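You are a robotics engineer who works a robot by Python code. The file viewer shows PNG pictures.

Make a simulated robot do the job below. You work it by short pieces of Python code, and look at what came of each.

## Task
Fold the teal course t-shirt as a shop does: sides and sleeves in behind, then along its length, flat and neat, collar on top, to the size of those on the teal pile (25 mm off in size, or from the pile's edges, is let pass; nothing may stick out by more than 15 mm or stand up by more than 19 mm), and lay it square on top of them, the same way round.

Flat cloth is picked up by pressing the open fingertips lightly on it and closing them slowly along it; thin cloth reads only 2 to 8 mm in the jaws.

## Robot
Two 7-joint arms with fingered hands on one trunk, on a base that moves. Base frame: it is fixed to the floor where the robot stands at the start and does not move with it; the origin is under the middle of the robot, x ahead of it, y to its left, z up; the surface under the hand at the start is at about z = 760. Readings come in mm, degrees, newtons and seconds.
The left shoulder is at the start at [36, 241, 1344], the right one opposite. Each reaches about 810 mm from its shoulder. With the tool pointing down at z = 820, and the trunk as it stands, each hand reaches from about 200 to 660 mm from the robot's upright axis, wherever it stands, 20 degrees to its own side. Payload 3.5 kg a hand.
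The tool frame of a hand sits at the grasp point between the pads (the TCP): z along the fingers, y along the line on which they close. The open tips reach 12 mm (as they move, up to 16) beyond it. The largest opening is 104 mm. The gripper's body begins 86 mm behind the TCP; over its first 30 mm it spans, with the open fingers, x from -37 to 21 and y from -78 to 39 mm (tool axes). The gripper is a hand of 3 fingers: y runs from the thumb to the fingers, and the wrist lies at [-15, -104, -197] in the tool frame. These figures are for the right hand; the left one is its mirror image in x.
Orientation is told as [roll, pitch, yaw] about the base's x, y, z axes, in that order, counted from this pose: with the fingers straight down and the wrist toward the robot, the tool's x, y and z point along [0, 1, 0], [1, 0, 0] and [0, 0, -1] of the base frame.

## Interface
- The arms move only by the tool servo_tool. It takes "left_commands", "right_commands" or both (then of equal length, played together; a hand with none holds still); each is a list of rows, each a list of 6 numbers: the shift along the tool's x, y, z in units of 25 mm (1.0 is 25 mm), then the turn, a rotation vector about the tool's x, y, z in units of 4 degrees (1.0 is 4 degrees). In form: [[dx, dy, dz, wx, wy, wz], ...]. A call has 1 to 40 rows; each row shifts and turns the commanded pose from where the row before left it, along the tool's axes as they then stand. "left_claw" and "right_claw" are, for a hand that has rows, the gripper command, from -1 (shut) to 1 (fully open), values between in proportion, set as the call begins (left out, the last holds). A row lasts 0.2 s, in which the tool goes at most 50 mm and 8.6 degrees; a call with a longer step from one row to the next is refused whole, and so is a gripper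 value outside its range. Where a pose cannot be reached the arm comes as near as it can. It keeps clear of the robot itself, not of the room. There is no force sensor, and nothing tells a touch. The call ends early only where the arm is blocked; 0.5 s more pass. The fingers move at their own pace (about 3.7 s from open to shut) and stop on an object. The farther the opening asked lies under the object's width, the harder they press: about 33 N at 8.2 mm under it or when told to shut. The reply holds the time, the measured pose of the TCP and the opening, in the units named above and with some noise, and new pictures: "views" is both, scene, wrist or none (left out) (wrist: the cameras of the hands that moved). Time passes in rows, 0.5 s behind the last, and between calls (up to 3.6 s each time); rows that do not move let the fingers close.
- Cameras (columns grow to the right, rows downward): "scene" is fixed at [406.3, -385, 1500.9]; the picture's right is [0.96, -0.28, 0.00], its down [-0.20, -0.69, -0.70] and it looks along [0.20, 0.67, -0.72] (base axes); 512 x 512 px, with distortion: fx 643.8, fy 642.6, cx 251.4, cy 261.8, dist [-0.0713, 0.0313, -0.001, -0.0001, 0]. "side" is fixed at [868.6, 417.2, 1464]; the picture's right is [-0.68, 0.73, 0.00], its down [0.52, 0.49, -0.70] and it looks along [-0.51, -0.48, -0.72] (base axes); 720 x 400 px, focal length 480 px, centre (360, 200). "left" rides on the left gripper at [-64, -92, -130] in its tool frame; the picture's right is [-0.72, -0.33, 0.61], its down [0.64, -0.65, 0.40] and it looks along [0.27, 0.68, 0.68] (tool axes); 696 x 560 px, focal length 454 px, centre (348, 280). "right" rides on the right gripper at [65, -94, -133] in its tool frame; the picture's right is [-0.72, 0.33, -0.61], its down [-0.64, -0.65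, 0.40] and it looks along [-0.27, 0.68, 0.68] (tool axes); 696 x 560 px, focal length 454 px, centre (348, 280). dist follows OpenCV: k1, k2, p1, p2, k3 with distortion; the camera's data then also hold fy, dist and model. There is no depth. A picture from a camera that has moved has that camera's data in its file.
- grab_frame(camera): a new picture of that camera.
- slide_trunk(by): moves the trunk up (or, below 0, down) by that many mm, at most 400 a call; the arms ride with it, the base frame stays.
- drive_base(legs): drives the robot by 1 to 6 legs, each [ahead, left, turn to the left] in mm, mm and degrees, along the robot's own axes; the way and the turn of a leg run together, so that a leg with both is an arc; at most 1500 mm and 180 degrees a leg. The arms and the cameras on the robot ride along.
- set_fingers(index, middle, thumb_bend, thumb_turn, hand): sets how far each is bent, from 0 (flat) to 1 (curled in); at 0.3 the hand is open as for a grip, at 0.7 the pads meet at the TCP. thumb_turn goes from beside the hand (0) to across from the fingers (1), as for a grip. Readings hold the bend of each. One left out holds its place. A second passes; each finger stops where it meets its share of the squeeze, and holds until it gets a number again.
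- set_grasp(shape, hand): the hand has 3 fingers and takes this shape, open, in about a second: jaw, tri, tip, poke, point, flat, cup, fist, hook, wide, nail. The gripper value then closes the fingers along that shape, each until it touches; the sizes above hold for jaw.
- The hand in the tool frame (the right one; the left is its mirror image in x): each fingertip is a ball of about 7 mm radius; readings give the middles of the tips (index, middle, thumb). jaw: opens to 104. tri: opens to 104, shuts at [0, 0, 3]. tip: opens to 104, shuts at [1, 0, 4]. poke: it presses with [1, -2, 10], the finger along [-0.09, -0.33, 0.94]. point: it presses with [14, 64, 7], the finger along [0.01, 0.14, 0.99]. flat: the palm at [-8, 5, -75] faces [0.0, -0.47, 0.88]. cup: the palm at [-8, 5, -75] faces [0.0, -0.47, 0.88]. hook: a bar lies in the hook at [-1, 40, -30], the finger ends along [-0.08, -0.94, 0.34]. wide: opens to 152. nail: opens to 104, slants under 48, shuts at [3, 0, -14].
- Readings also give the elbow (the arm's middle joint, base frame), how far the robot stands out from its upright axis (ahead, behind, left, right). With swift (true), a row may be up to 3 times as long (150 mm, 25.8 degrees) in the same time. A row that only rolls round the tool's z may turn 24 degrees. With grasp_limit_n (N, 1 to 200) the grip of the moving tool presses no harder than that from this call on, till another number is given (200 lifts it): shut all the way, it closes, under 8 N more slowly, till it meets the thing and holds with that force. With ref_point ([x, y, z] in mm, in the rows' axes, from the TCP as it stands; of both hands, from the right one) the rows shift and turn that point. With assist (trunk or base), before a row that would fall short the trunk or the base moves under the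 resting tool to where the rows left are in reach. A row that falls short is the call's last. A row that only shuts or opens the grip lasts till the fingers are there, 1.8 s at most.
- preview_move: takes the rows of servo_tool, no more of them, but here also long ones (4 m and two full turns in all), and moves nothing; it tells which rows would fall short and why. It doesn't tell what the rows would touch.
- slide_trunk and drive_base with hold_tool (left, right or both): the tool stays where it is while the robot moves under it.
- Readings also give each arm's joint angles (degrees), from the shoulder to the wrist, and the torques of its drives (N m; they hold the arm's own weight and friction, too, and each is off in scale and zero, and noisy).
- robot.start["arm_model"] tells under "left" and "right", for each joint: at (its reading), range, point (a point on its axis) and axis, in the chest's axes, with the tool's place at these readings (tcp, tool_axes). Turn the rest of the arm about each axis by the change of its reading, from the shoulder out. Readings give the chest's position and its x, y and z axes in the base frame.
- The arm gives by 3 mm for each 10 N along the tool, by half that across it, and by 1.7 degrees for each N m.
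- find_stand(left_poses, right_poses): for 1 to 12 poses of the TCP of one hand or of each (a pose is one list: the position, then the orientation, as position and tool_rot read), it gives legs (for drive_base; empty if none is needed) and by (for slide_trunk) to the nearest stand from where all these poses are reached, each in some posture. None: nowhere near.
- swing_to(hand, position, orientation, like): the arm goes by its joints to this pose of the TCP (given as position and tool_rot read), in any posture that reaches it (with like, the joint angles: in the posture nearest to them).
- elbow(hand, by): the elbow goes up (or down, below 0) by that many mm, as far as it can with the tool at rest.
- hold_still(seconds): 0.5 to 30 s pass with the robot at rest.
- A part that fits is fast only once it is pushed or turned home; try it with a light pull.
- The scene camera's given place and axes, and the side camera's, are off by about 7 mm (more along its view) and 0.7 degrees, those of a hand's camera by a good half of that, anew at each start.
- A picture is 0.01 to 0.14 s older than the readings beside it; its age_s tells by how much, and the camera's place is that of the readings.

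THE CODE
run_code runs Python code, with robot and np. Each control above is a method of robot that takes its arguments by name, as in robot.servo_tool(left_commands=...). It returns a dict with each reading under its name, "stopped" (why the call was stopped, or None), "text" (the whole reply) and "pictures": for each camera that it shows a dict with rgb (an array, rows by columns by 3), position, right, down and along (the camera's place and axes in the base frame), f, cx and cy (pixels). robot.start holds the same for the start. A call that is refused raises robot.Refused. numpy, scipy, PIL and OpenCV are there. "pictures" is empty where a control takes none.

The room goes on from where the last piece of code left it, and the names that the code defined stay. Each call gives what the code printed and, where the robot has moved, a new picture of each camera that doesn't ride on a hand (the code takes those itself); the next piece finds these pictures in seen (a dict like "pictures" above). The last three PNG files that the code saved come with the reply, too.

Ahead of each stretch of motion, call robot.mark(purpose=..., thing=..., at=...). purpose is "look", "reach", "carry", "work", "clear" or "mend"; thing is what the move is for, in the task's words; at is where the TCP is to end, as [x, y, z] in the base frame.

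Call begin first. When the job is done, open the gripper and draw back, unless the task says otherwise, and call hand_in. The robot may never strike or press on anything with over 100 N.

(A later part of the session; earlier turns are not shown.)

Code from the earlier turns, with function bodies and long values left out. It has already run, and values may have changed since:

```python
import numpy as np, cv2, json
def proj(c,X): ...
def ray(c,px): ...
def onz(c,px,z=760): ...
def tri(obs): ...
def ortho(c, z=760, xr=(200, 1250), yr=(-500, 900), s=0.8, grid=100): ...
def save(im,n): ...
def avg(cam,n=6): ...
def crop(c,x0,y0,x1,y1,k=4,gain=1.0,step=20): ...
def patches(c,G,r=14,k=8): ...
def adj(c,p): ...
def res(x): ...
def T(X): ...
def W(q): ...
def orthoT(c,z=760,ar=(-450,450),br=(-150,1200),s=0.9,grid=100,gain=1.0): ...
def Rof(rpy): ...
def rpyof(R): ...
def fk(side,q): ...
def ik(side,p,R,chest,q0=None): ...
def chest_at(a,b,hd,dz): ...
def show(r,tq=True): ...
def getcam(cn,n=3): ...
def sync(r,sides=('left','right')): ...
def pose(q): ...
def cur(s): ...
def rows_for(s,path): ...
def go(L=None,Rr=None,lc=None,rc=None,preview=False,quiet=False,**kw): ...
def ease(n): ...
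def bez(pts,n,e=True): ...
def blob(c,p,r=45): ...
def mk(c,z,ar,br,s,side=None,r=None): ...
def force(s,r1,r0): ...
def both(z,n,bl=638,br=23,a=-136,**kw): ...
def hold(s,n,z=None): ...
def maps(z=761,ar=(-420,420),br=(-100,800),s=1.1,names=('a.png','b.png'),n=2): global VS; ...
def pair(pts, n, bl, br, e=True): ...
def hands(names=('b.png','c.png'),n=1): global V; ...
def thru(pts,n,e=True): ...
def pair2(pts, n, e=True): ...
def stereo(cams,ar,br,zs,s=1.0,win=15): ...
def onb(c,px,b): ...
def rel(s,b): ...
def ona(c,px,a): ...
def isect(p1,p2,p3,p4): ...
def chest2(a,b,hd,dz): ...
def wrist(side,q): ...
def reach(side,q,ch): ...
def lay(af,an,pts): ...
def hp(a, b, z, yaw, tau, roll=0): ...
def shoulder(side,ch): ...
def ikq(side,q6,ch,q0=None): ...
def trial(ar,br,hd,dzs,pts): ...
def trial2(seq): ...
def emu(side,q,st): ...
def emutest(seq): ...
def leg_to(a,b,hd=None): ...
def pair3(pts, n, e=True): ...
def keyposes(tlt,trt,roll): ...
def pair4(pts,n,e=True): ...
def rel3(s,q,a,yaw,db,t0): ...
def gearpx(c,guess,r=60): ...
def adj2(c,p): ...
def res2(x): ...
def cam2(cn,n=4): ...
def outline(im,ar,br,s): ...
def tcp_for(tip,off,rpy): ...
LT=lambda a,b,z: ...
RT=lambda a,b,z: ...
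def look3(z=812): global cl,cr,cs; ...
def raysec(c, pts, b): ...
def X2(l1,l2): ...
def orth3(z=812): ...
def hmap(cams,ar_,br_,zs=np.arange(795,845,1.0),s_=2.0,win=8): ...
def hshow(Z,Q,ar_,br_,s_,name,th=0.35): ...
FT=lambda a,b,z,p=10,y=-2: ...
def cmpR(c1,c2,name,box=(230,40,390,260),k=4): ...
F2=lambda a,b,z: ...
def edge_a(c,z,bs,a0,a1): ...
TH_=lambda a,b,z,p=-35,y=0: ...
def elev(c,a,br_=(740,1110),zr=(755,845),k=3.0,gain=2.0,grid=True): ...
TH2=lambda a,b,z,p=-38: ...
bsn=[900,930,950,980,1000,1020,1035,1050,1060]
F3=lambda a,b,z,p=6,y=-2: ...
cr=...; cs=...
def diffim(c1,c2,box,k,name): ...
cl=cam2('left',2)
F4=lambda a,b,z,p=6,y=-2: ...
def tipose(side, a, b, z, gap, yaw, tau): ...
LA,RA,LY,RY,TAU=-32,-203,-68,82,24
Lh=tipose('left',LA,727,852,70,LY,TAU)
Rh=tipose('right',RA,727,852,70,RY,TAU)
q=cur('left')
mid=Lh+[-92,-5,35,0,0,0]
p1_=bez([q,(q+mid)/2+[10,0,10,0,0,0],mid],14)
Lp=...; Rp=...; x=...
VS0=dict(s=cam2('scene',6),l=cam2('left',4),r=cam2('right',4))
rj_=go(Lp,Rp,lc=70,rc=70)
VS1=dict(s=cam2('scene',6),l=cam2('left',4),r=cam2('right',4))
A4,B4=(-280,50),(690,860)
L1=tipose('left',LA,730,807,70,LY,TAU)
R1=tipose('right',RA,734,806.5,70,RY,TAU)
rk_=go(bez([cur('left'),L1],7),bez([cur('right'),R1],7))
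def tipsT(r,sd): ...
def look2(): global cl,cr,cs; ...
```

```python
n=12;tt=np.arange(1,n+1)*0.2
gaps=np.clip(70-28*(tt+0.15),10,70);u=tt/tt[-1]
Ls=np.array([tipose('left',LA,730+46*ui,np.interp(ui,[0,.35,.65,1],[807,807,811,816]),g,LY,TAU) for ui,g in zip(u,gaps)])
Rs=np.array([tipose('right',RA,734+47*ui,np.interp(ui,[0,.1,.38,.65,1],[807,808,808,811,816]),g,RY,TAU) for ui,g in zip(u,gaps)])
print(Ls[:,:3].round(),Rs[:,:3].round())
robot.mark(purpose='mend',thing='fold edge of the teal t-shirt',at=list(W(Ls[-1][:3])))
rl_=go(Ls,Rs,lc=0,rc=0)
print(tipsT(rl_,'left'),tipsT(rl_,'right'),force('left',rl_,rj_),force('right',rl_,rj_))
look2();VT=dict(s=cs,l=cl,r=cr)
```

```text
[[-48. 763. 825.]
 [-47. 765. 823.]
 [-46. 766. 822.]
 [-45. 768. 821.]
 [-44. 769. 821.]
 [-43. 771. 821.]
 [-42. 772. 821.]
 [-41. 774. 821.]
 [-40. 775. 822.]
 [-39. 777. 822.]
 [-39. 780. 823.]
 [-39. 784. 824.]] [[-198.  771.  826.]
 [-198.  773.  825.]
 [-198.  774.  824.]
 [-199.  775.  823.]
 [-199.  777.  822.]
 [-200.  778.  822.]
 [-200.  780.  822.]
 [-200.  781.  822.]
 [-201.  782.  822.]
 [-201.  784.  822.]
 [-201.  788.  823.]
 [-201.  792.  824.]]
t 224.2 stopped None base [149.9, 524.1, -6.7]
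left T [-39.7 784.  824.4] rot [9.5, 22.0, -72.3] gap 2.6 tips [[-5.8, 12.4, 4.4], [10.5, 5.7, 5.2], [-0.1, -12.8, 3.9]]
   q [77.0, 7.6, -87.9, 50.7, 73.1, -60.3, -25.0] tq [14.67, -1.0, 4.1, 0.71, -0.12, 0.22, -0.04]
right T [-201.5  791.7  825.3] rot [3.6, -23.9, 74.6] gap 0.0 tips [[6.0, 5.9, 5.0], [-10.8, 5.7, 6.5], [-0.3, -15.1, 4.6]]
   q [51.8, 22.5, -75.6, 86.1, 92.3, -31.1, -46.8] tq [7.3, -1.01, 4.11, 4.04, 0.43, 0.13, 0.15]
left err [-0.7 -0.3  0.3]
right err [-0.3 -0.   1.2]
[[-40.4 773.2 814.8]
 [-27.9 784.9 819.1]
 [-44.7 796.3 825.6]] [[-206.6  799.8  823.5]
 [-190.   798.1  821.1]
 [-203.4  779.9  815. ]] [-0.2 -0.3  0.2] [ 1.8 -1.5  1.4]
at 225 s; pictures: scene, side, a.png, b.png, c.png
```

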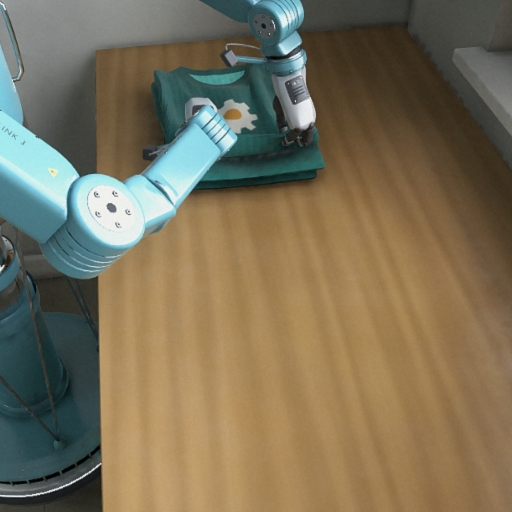

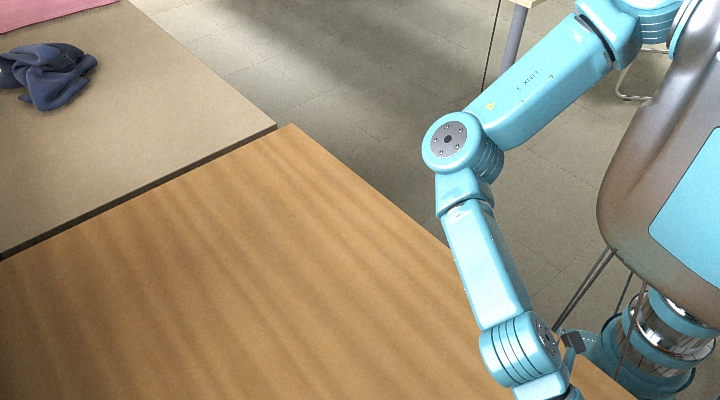

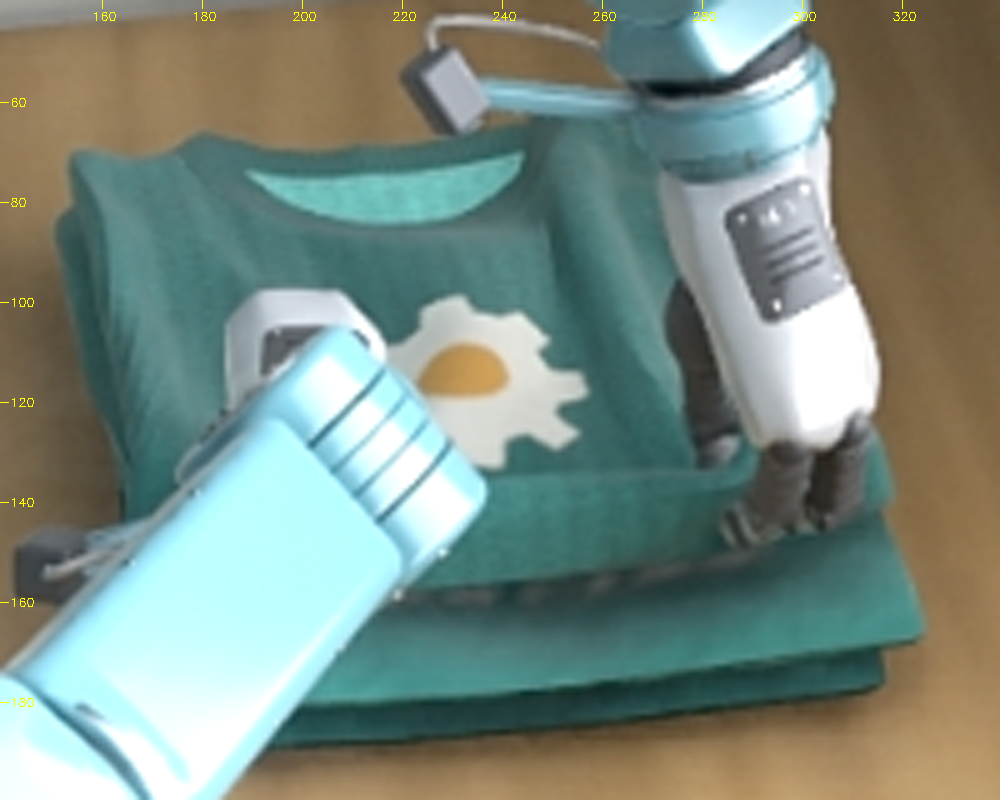

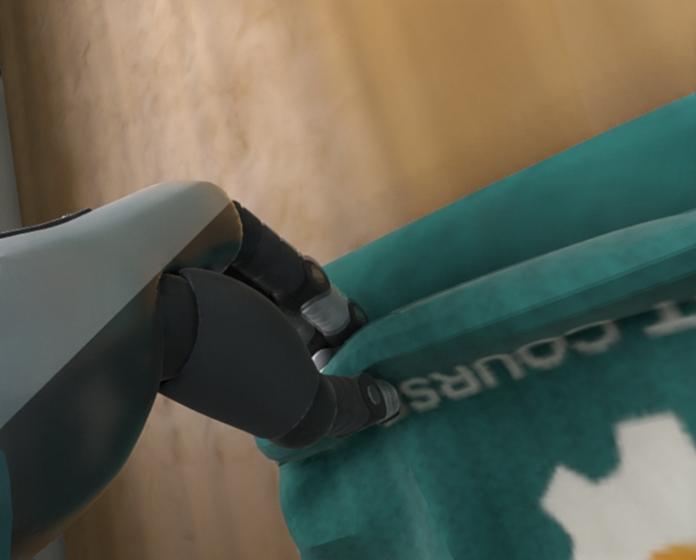

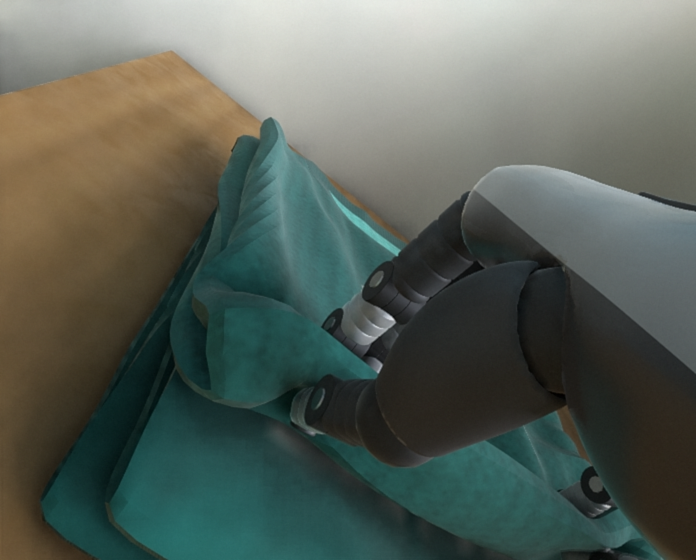

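```python
A4,B4=(-280,50),(690,860)
save(np.hstack([outline(orthoT(VS1['l'],790,A4,B4,3,50,1.3),A4,B4,3),outline(orthoT(VT['l'],790,A4,B4,3,50,1.3),A4,B4,3)]),'a.png')
save(np.hstack([outline(orthoT(VS1['r'],785,A4,B4,3,50,1.3),A4,B4,3),outline(orthoT(VT['r'],785,A4,B4,3,50,1.3),A4,B4,3)]),'b.png')
diffim(VS0['s'],VT['s'],(140,45,340,200),5,'c.png')
```

```text
at 225 s; pictures: a.png, b.png, c.png
```

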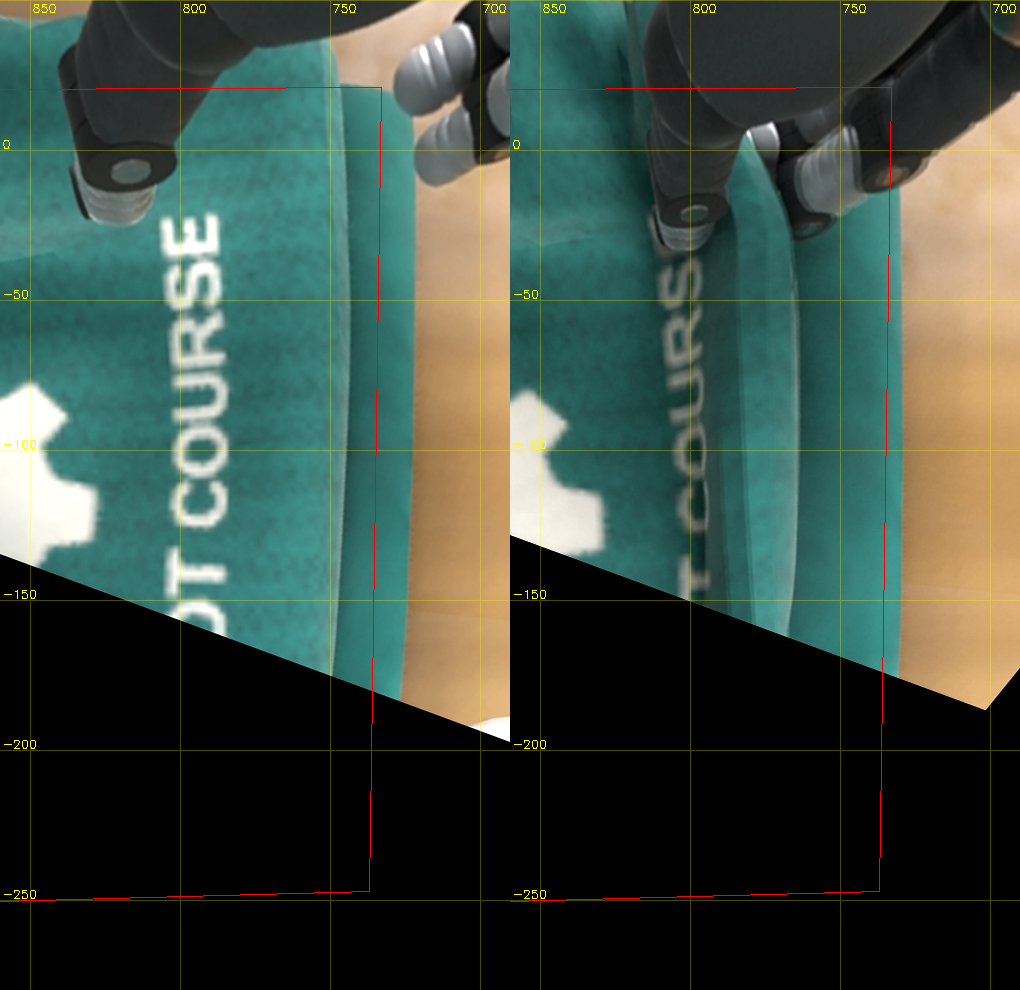

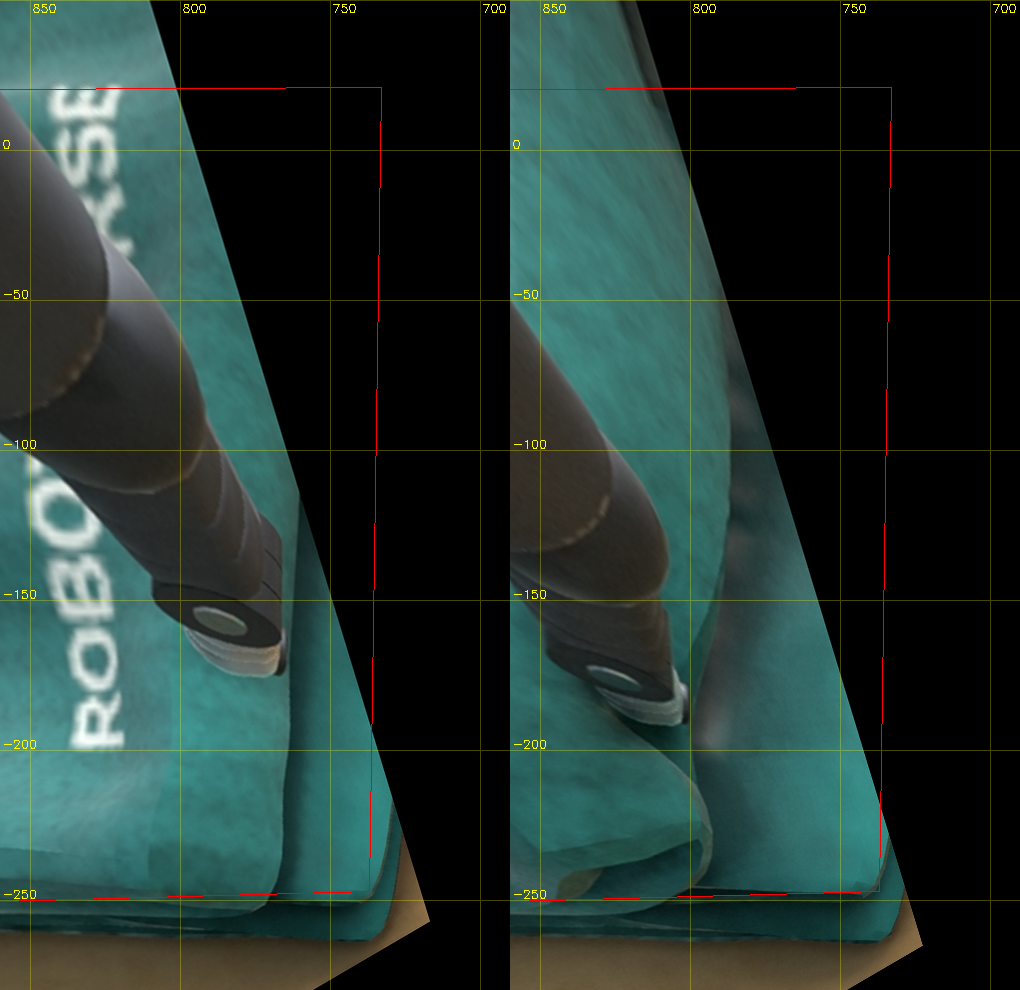

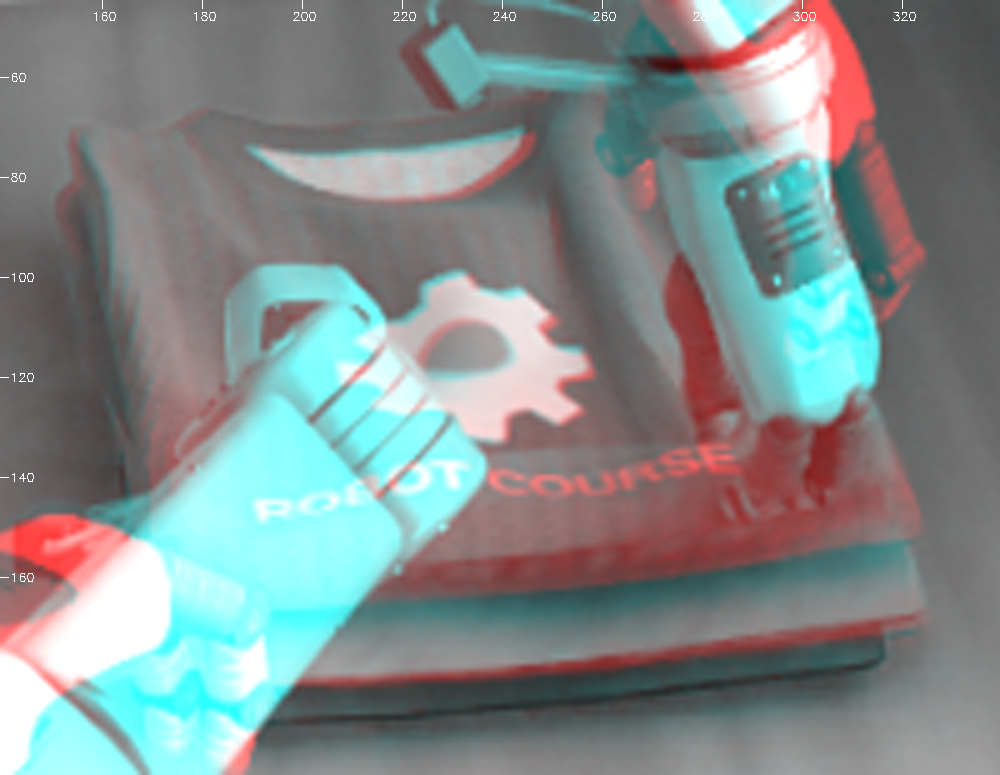

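```python
d=np.array([0,-22,0.5,0,0,0]);qa,qb=cur('left'),cur('right')
robot.mark(purpose='mend',thing='teal t-shirt, square on the pile',at=list(W((qa+d)[:3])))
rm_=go(bez([qa,qa+d],9),bez([qb,qb+d],9))
look2();VU=dict(s=cs,l=cl,r=cr)
def sideo(V,z=800): return outline(orthoT(V['r'],z,(-290,-170),(690,1120),2.4,50,1.5),(-290,-170),(690,1120),2.4)
save(np.vstack([outline(orthoT(V['s'],805,(-290,60),(900,1140),2.4,50,1.3),(-290,60),(900,1140),2.4) for V in(VT,)]+[]),'t.png')
save(np.hstack([orthoT(V['s'],805,(-290,60),(900,1140),2.4,50,1.3) for V in(VT,VU)]),'a.png')
save(np.hstack([outline(orthoT(VT['l'],790,A4,B4,3,50,1.3),A4,B4,3),outline(orthoT(VU['l'],790,A4,B4,3,50,1.3),A4,B4,3)]),'b.png')
save(cr['rgb'],'c.png')
```

```text
t 227.4 stopped None base [149.9, 524.1, -6.7]
left T [-39.5 762.1 824.6] rot [9.5, 22.0, -72.3] gap 0.0 tips [[-6.8, 4.4, 3.6], [10.8, 3.6, 4.0], [0.3, -13.1, 3.1]]
   q [77.0, 3.3, -87.5, 46.3, 72.8, -60.4, -25.2] tq [14.99, -1.27, 4.21, 1.38, 0.16, 0.43, -0.02]
right T [-201.6  770.3  825.3] rot [3.6, -24.0, 74.6] gap 0.0 tips [[6.6, 3.8, 3.8], [-12.8, 4.6, 5.0], [0.2, -13.9, 3.8]]
   q [50.6, 25.7, -73.9, 88.0, 94.7, -32.3, -49.9] tq [6.85, 1.73, 4.14, 2.95, 0.09, -0.08, 0.03]
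left err [-0.4 -0.1  0. ]
right err [-0.5  0.6  0.7]
at 228 s; pictures: scene, side, a.png, b.png, c.png
```

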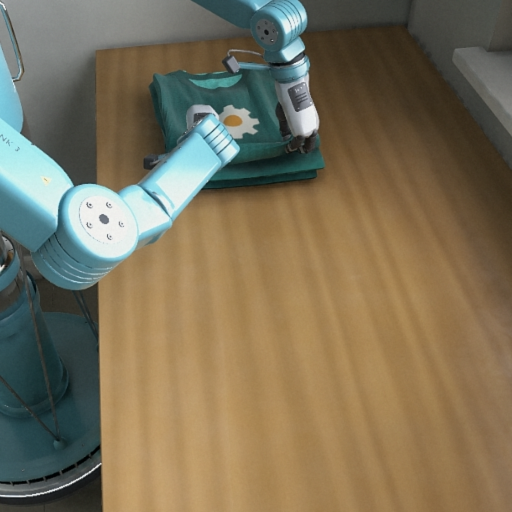

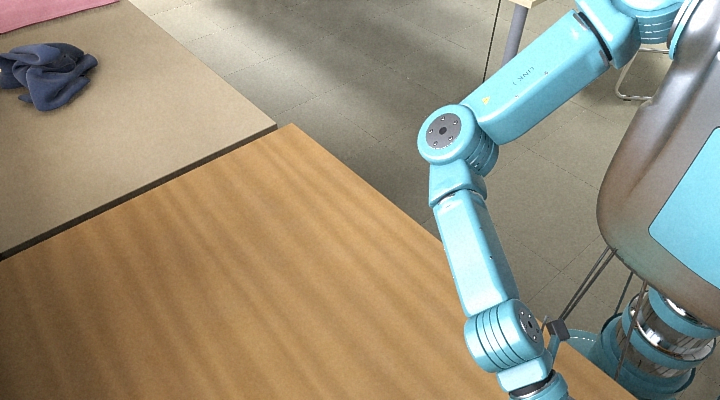

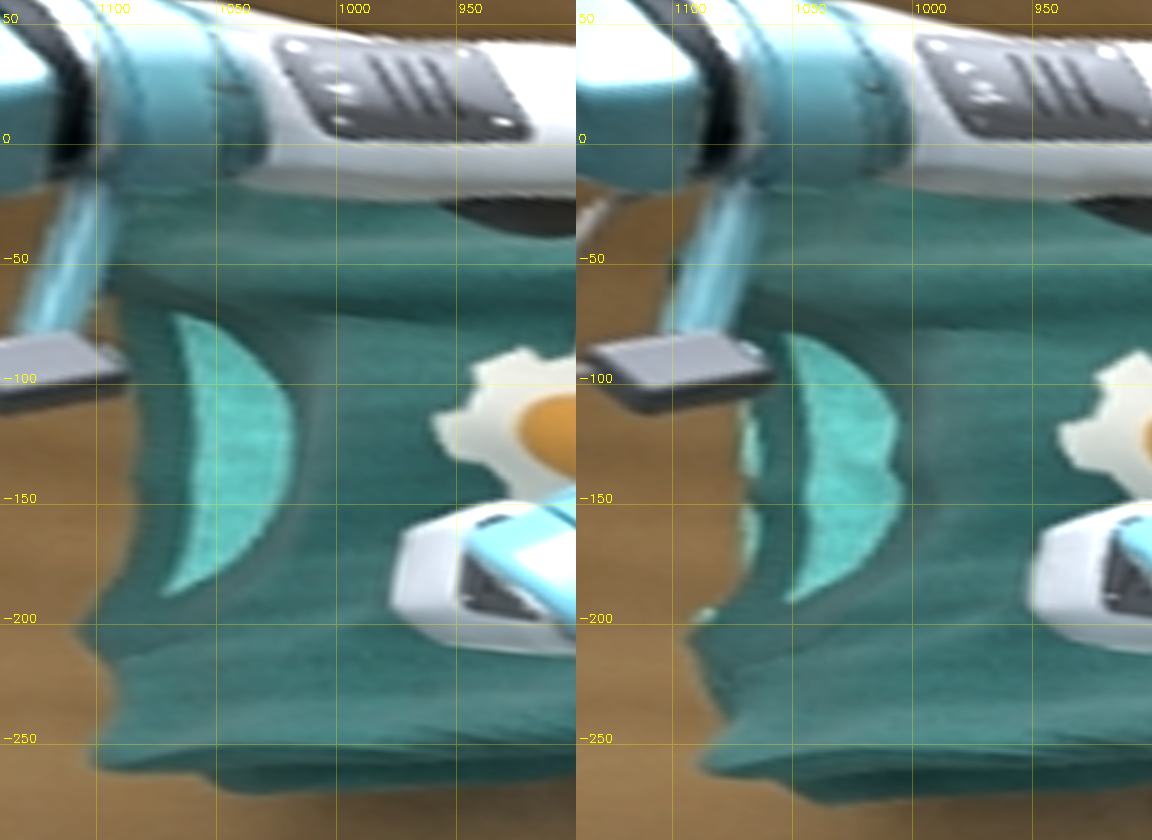

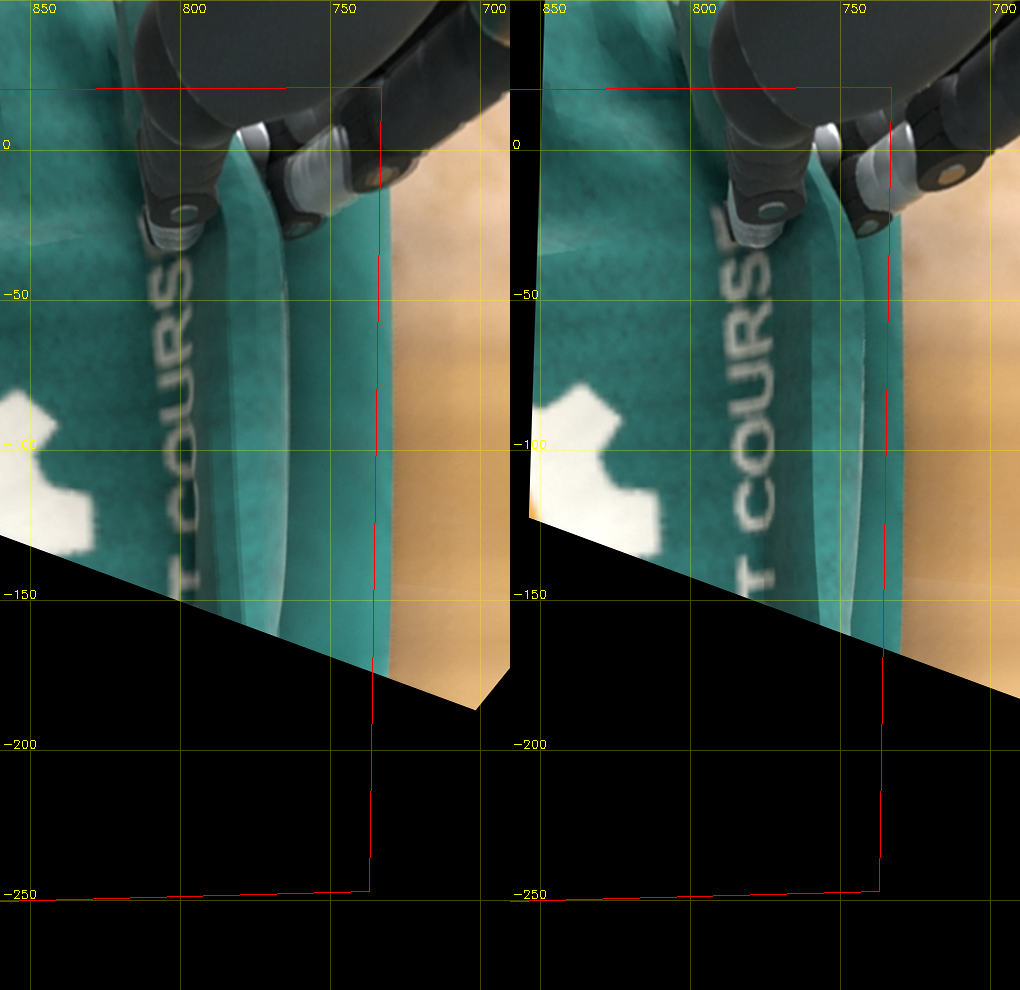

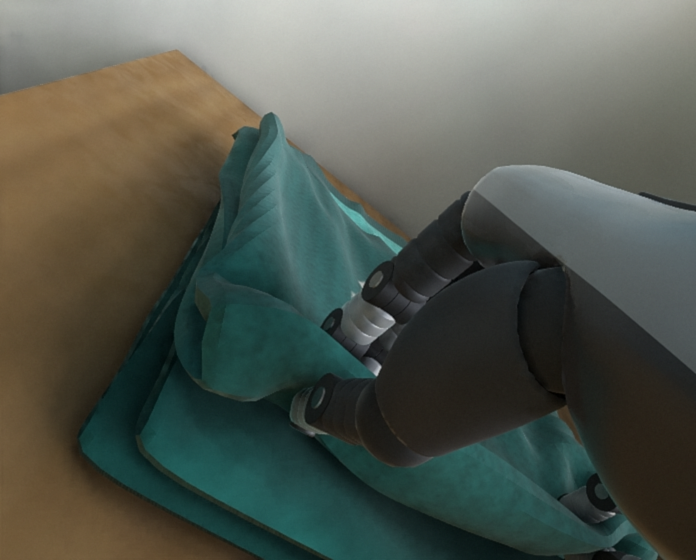

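```python
save(np.vstack([elev(V['r'],-258,(700,1110),(755,865),2.7,2.0) for V in(VS1,VT,VU)]),'a.png')
save(np.hstack([crop(V['r'],140,90,380,480,2,1.8) for V in(VT,VU)]),'b.png')
cs=cam2('scene',8);save(crop(cs,140,50,280,110,8,1.3),'c.png')
```

```text
at 228 s; pictures: a.png, b.png, c.png
```

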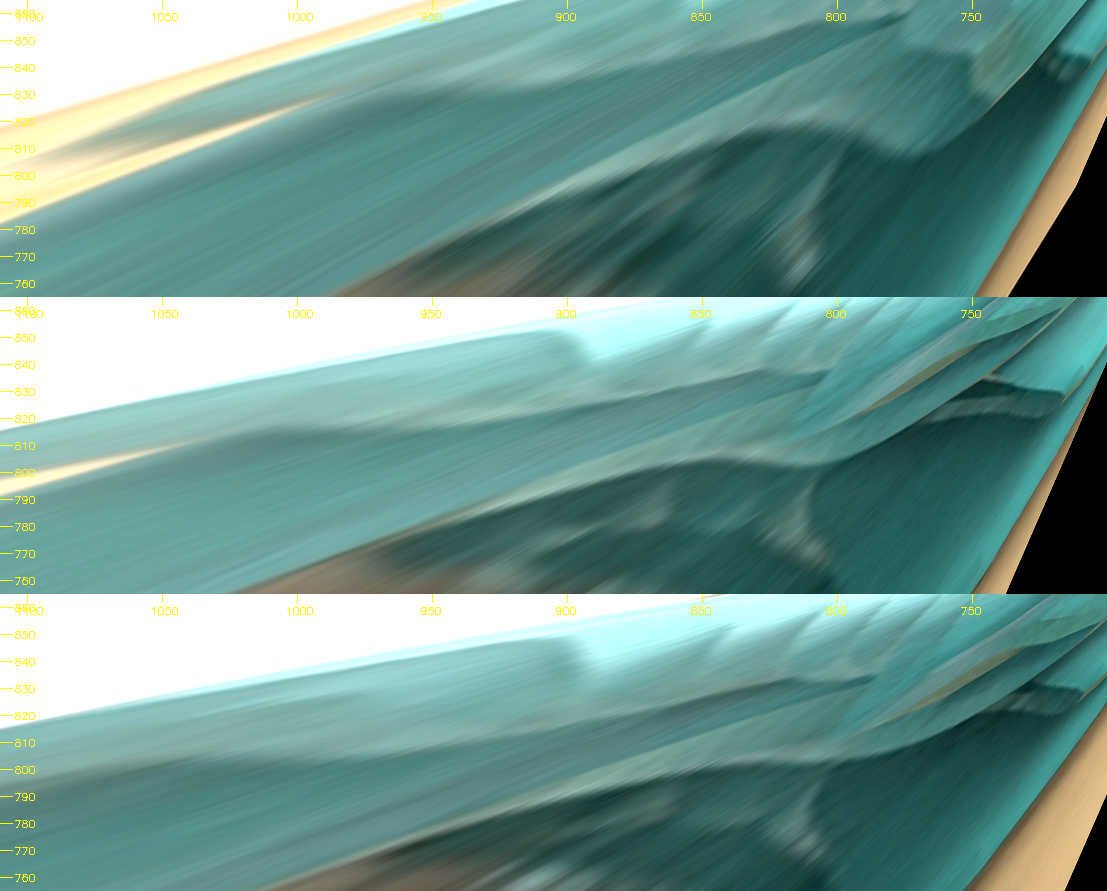

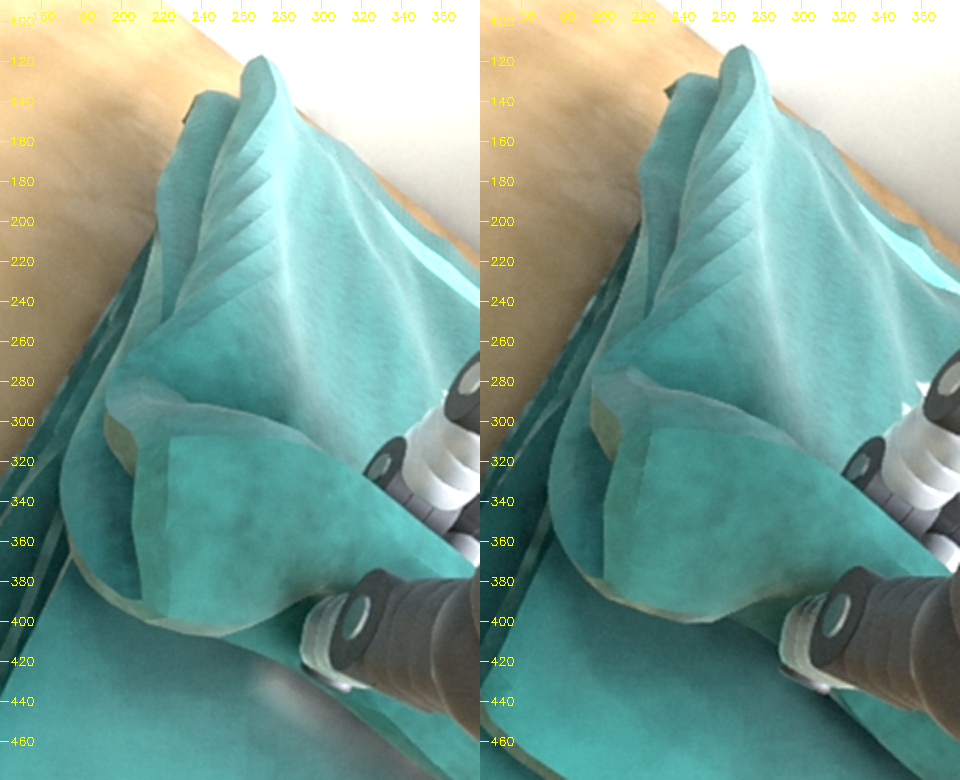

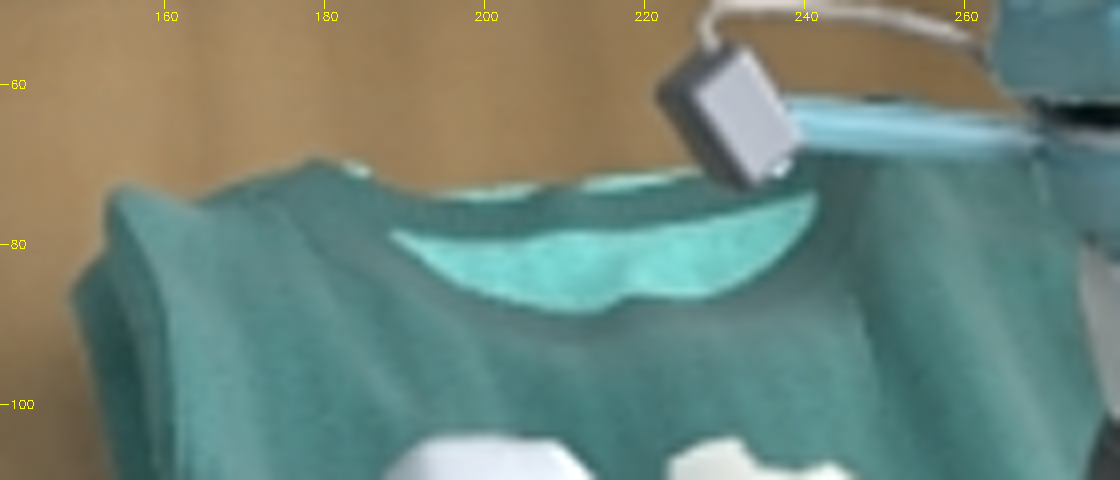

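```python
VU['s']=cs
d=np.array([0,-12,5,0,0,0]);qa,qb=cur('left'),cur('right')
rn_=go(bez([qa,qa+d],6),bez([qb,qb+d],6),quiet=True);print(rn_['left_fingertips'],rn_['right_fingertips'])
VV=dict(s=cam2('scene',8),l=cam2('left',2),r=cam2('right',2))
save(np.hstack([orthoT(V['s'],802,(-290,-30),(970,1130),2.4,50,1.3) for V in(VT,VU,VV)]),'a.png')
save(np.hstack([outline(orthoT(V['l'],790,A4,B4,3,50,1.3),A4,B4,3) for V in (VU,VV)]),'b.png')
save(np.hstack([crop(V['r'],140,90,380,480,2,1.8) for V in(VU,VV)]),'c.png')
```

```text
[[-6.8, 4.4, 3.6], [10.8, 3.6, 4.0], [0.3, -13.1, 3.1]] [[5.5, 2.4, 4.1], [-10.3, 3.7, 4.7], [0.2, -13.9, 3.8]]
at 229 s; pictures: scene, side, a.png, b.png, c.png
```

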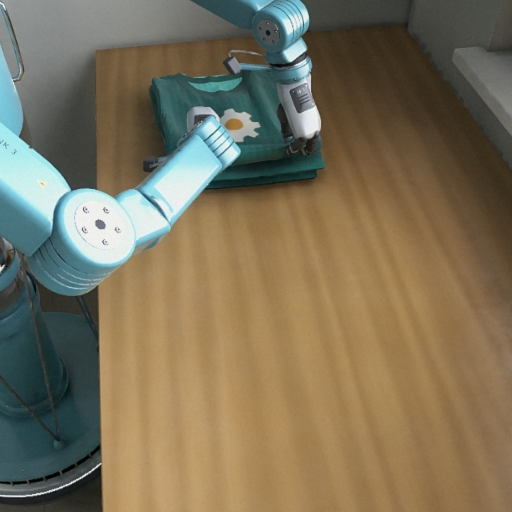

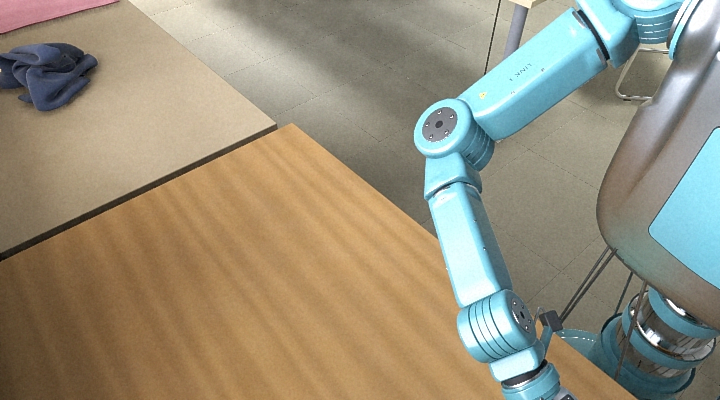

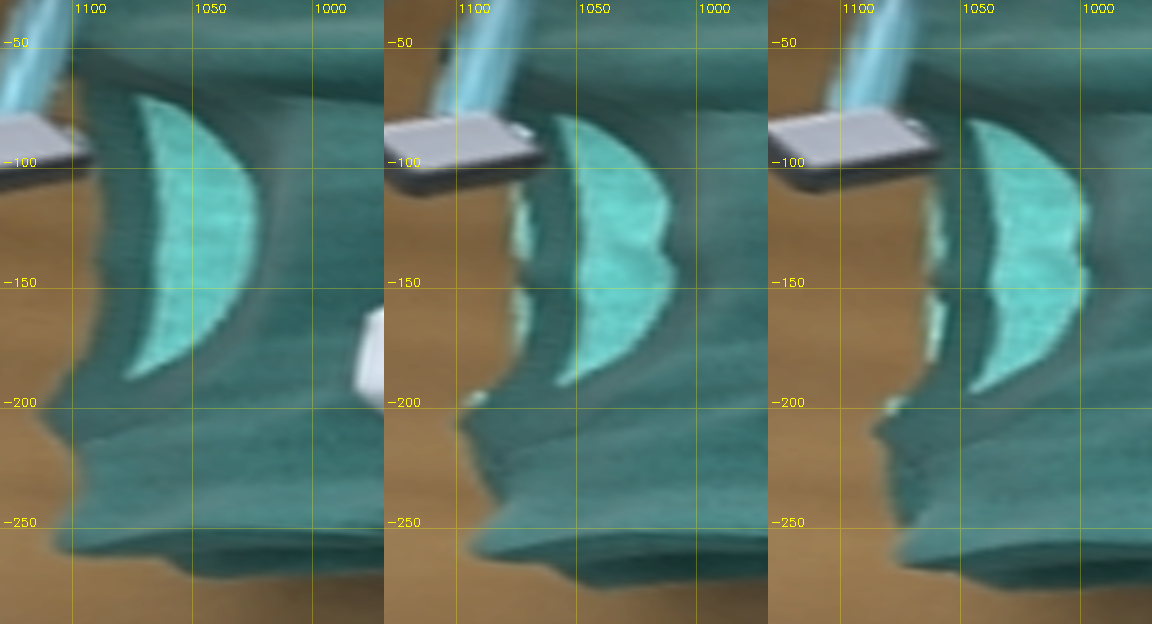

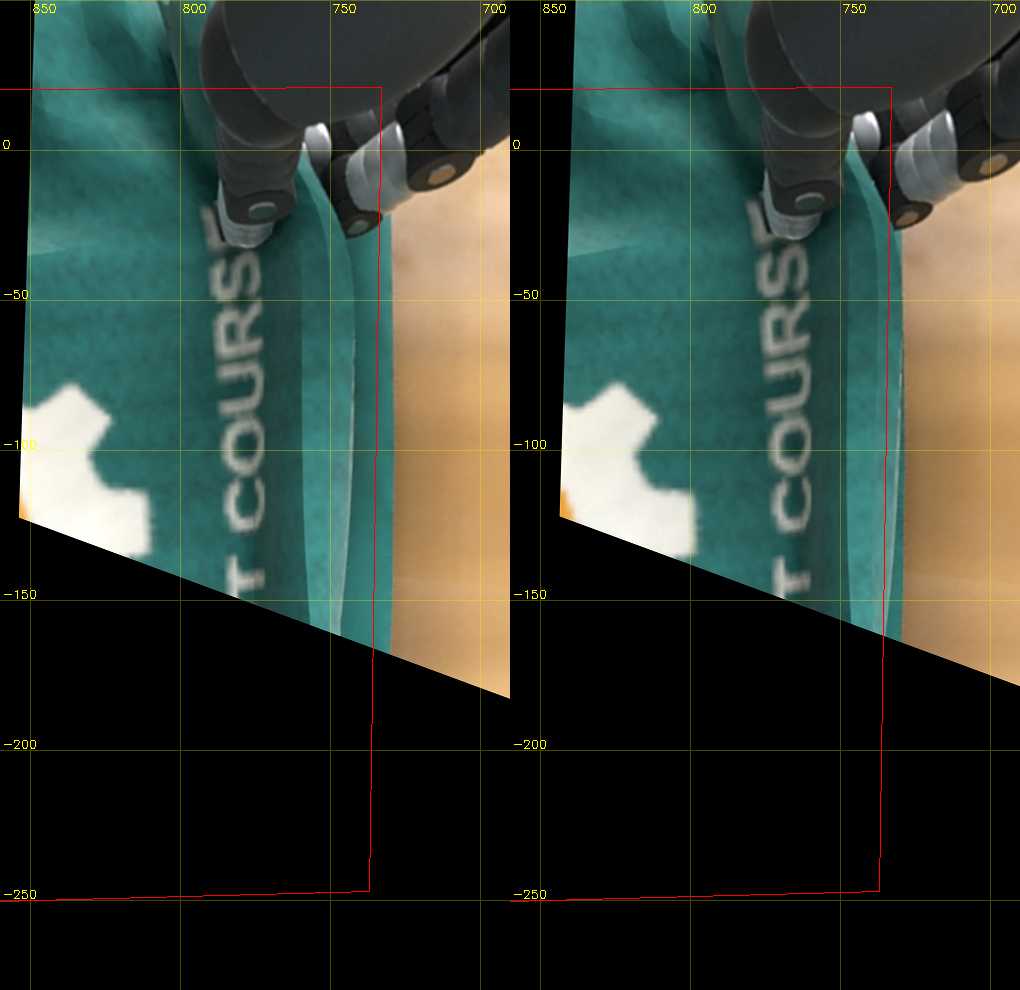

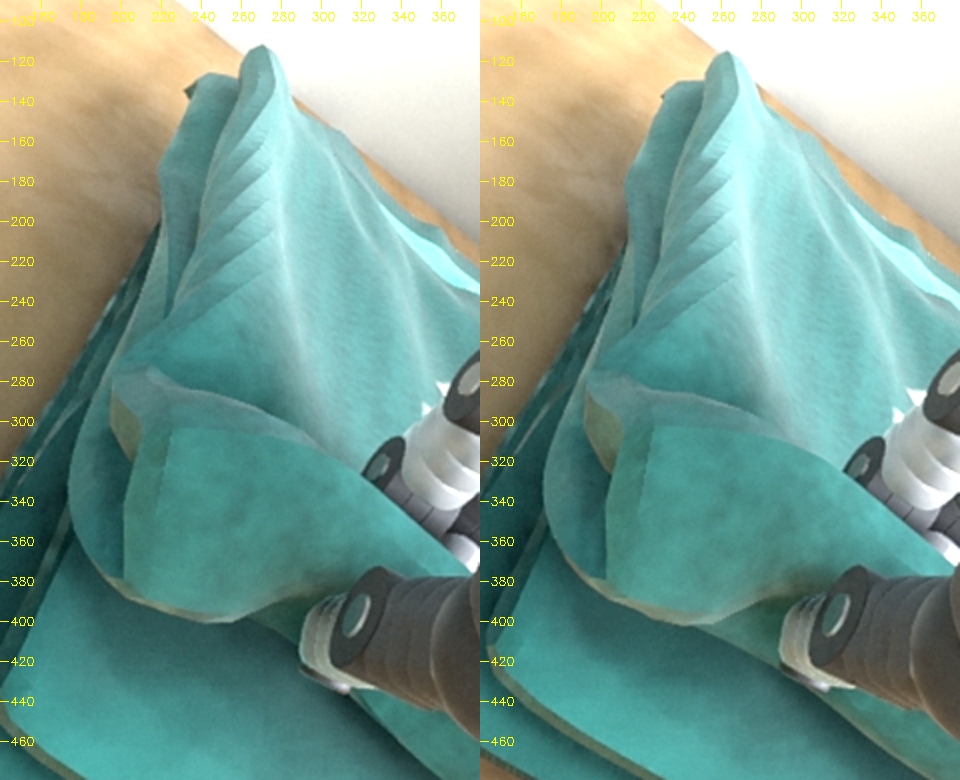

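```python
qa,qb=cur('left'),cur('right')
ro_=go(bez([qa,qa+[1,-5,-2,0,0,0]],4),bez([qb,qb+[1,0,-3,0,0,0]],4),quiet=True)
VW=dict(s=cam2('scene',8),l=cam2('left',2),r=cam2('right',2))
save(np.hstack([outline(orthoT(V['s'],802,(-290,60),(900,1130),2.4,50,1.3),(-290,60),(900,1130),2.4) for V in(VV,VW)]),'a.png')
for V in (VT,VU,VV,VW): print(edge_a(V['s'],795,bsn,-245,-295))
```

```text
[-259.5, -265.0, -267.5, -267.5, -268.5, -268.8, -269.2, -270.5, -269.5]
[-262.2, -268.5, -269.5, -270.2, -271.0, -272.0, -273.5, -275.2, -272.8]
[-267.2, -270.8, -271.2, -273.0, -273.8, -275.2, -275.5, -273.5, -269.8]
[-267.2, -271.0, -271.2, -273.0, -273.8, -275.0, -275.5, -273.5, -269.8]
at 230 s; pictures: scene, side, a.png
```

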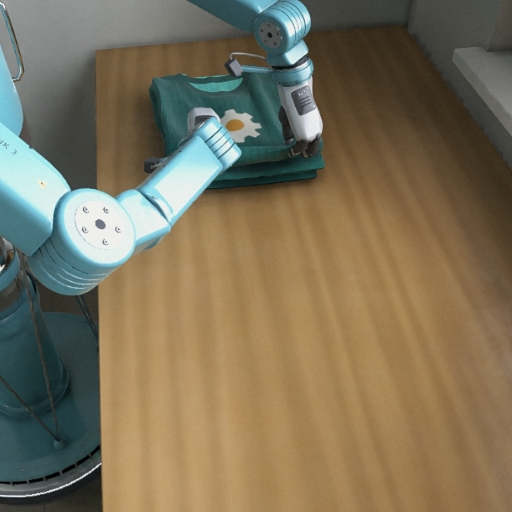

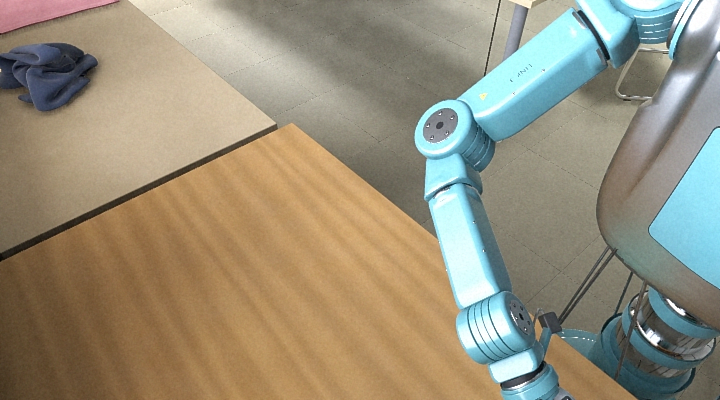

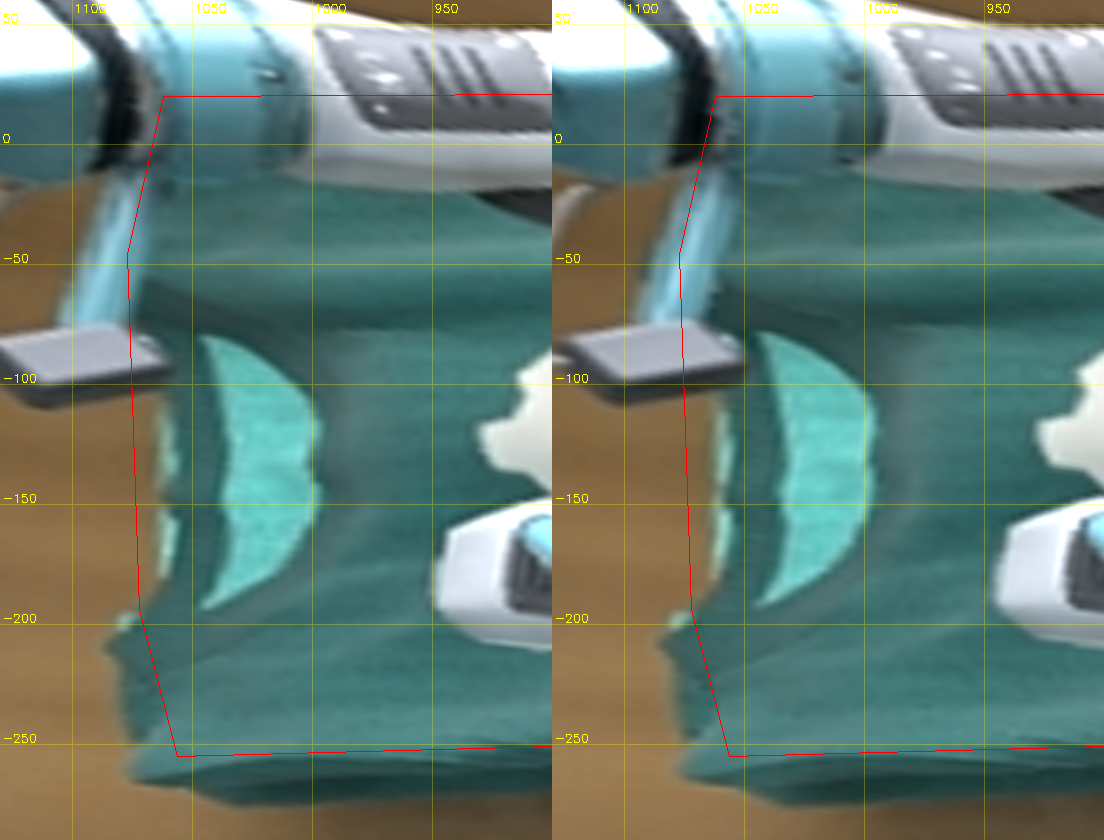

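```python
tL=tipsT(ro_,'left');tR=tipsT(ro_,'right');print(tL,tR)
def inpose(side,p,gap,yaw,tau):
    y=gap/2+7.7
    off=[0,-y-0.5,3.1] if side=='left' else [-2.5,y,4.3]
    return tcp_for(p,off,hp(0,0,0,yaw,tau)[3:])
n=10;tt=np.arange(1,n+1)*0.2;gaps=np.clip(4+28*tt,4,58);u=tt/tt[-1]
iL=tL[2];iR=tR[:2].mean(0)
Ls=np.array([inpose('left',iL+[0,0,7*ui],g,LY,TAU) for ui,g in zip(u,gaps)]);Rs=np.array([inpose('right',iR+[0,0,8*ui],g,RY,TAU) for ui,g in zip(u,gaps)])
Ls=Ls+np.outer(1-u,cur('left')-Ls[0]);Rs=Rs+np.outer(1-u,cur('right')-Rs[0])
print(cur('left'),Ls[[0,4,-1]].round(1),cur('right'),Rs[[0,4,-1]].round(1))
robot.mark(purpose='mend',thing='fold edge of the teal t-shirt',at=list(W(Ls[-1][:3])))
rp_=go(Ls,Rs,lc=58,rc=58,quiet=True);print(tipsT(rp_,'left'),tipsT(rp_,'right'))
look2();VX=dict(s=cs,l=cl,r=cr)
```

```text
[[-42.6 741.  821.9]
 [-26.6 747.9 824.5]
 [-42.6 758.1 830. ]] [[-206.   762.7  824.9]
 [-190.1  762.1  824. ]
 [-203.   747.2  818.3]]
[-38.1 745.3 827.6   9.5  22.2 -66.1] [[-38.  745.3 827.7   9.5  22.2 -66.1]
 [-33.7 736.1 826.7   9.5  22.2 -66.1]
 [-28.7 725.3 825.8   9.5  22.2 -66.1]] [-200.2  757.7  826.6    3.5  -23.8   81.3] [[-200.4  756.9  826.3    3.5  -23.8   81.3]
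 [-202.8  743.6  824.1    3.5  -23.8   81.3]
 [-205.6  727.8  821.7    3.5  -23.8   81.3]]
[[-20.8 694.  808. ]
 [ -3.5 699.5 809.5]
 [-42.8 757.5 837.2]] [[-206.7  762.4  833.8]
 [-189.8  759.7  832.8]
 [-211.   695.7  804. ]]
at 233 s; pictures: scene, side, a.png, b.png, c.png
```

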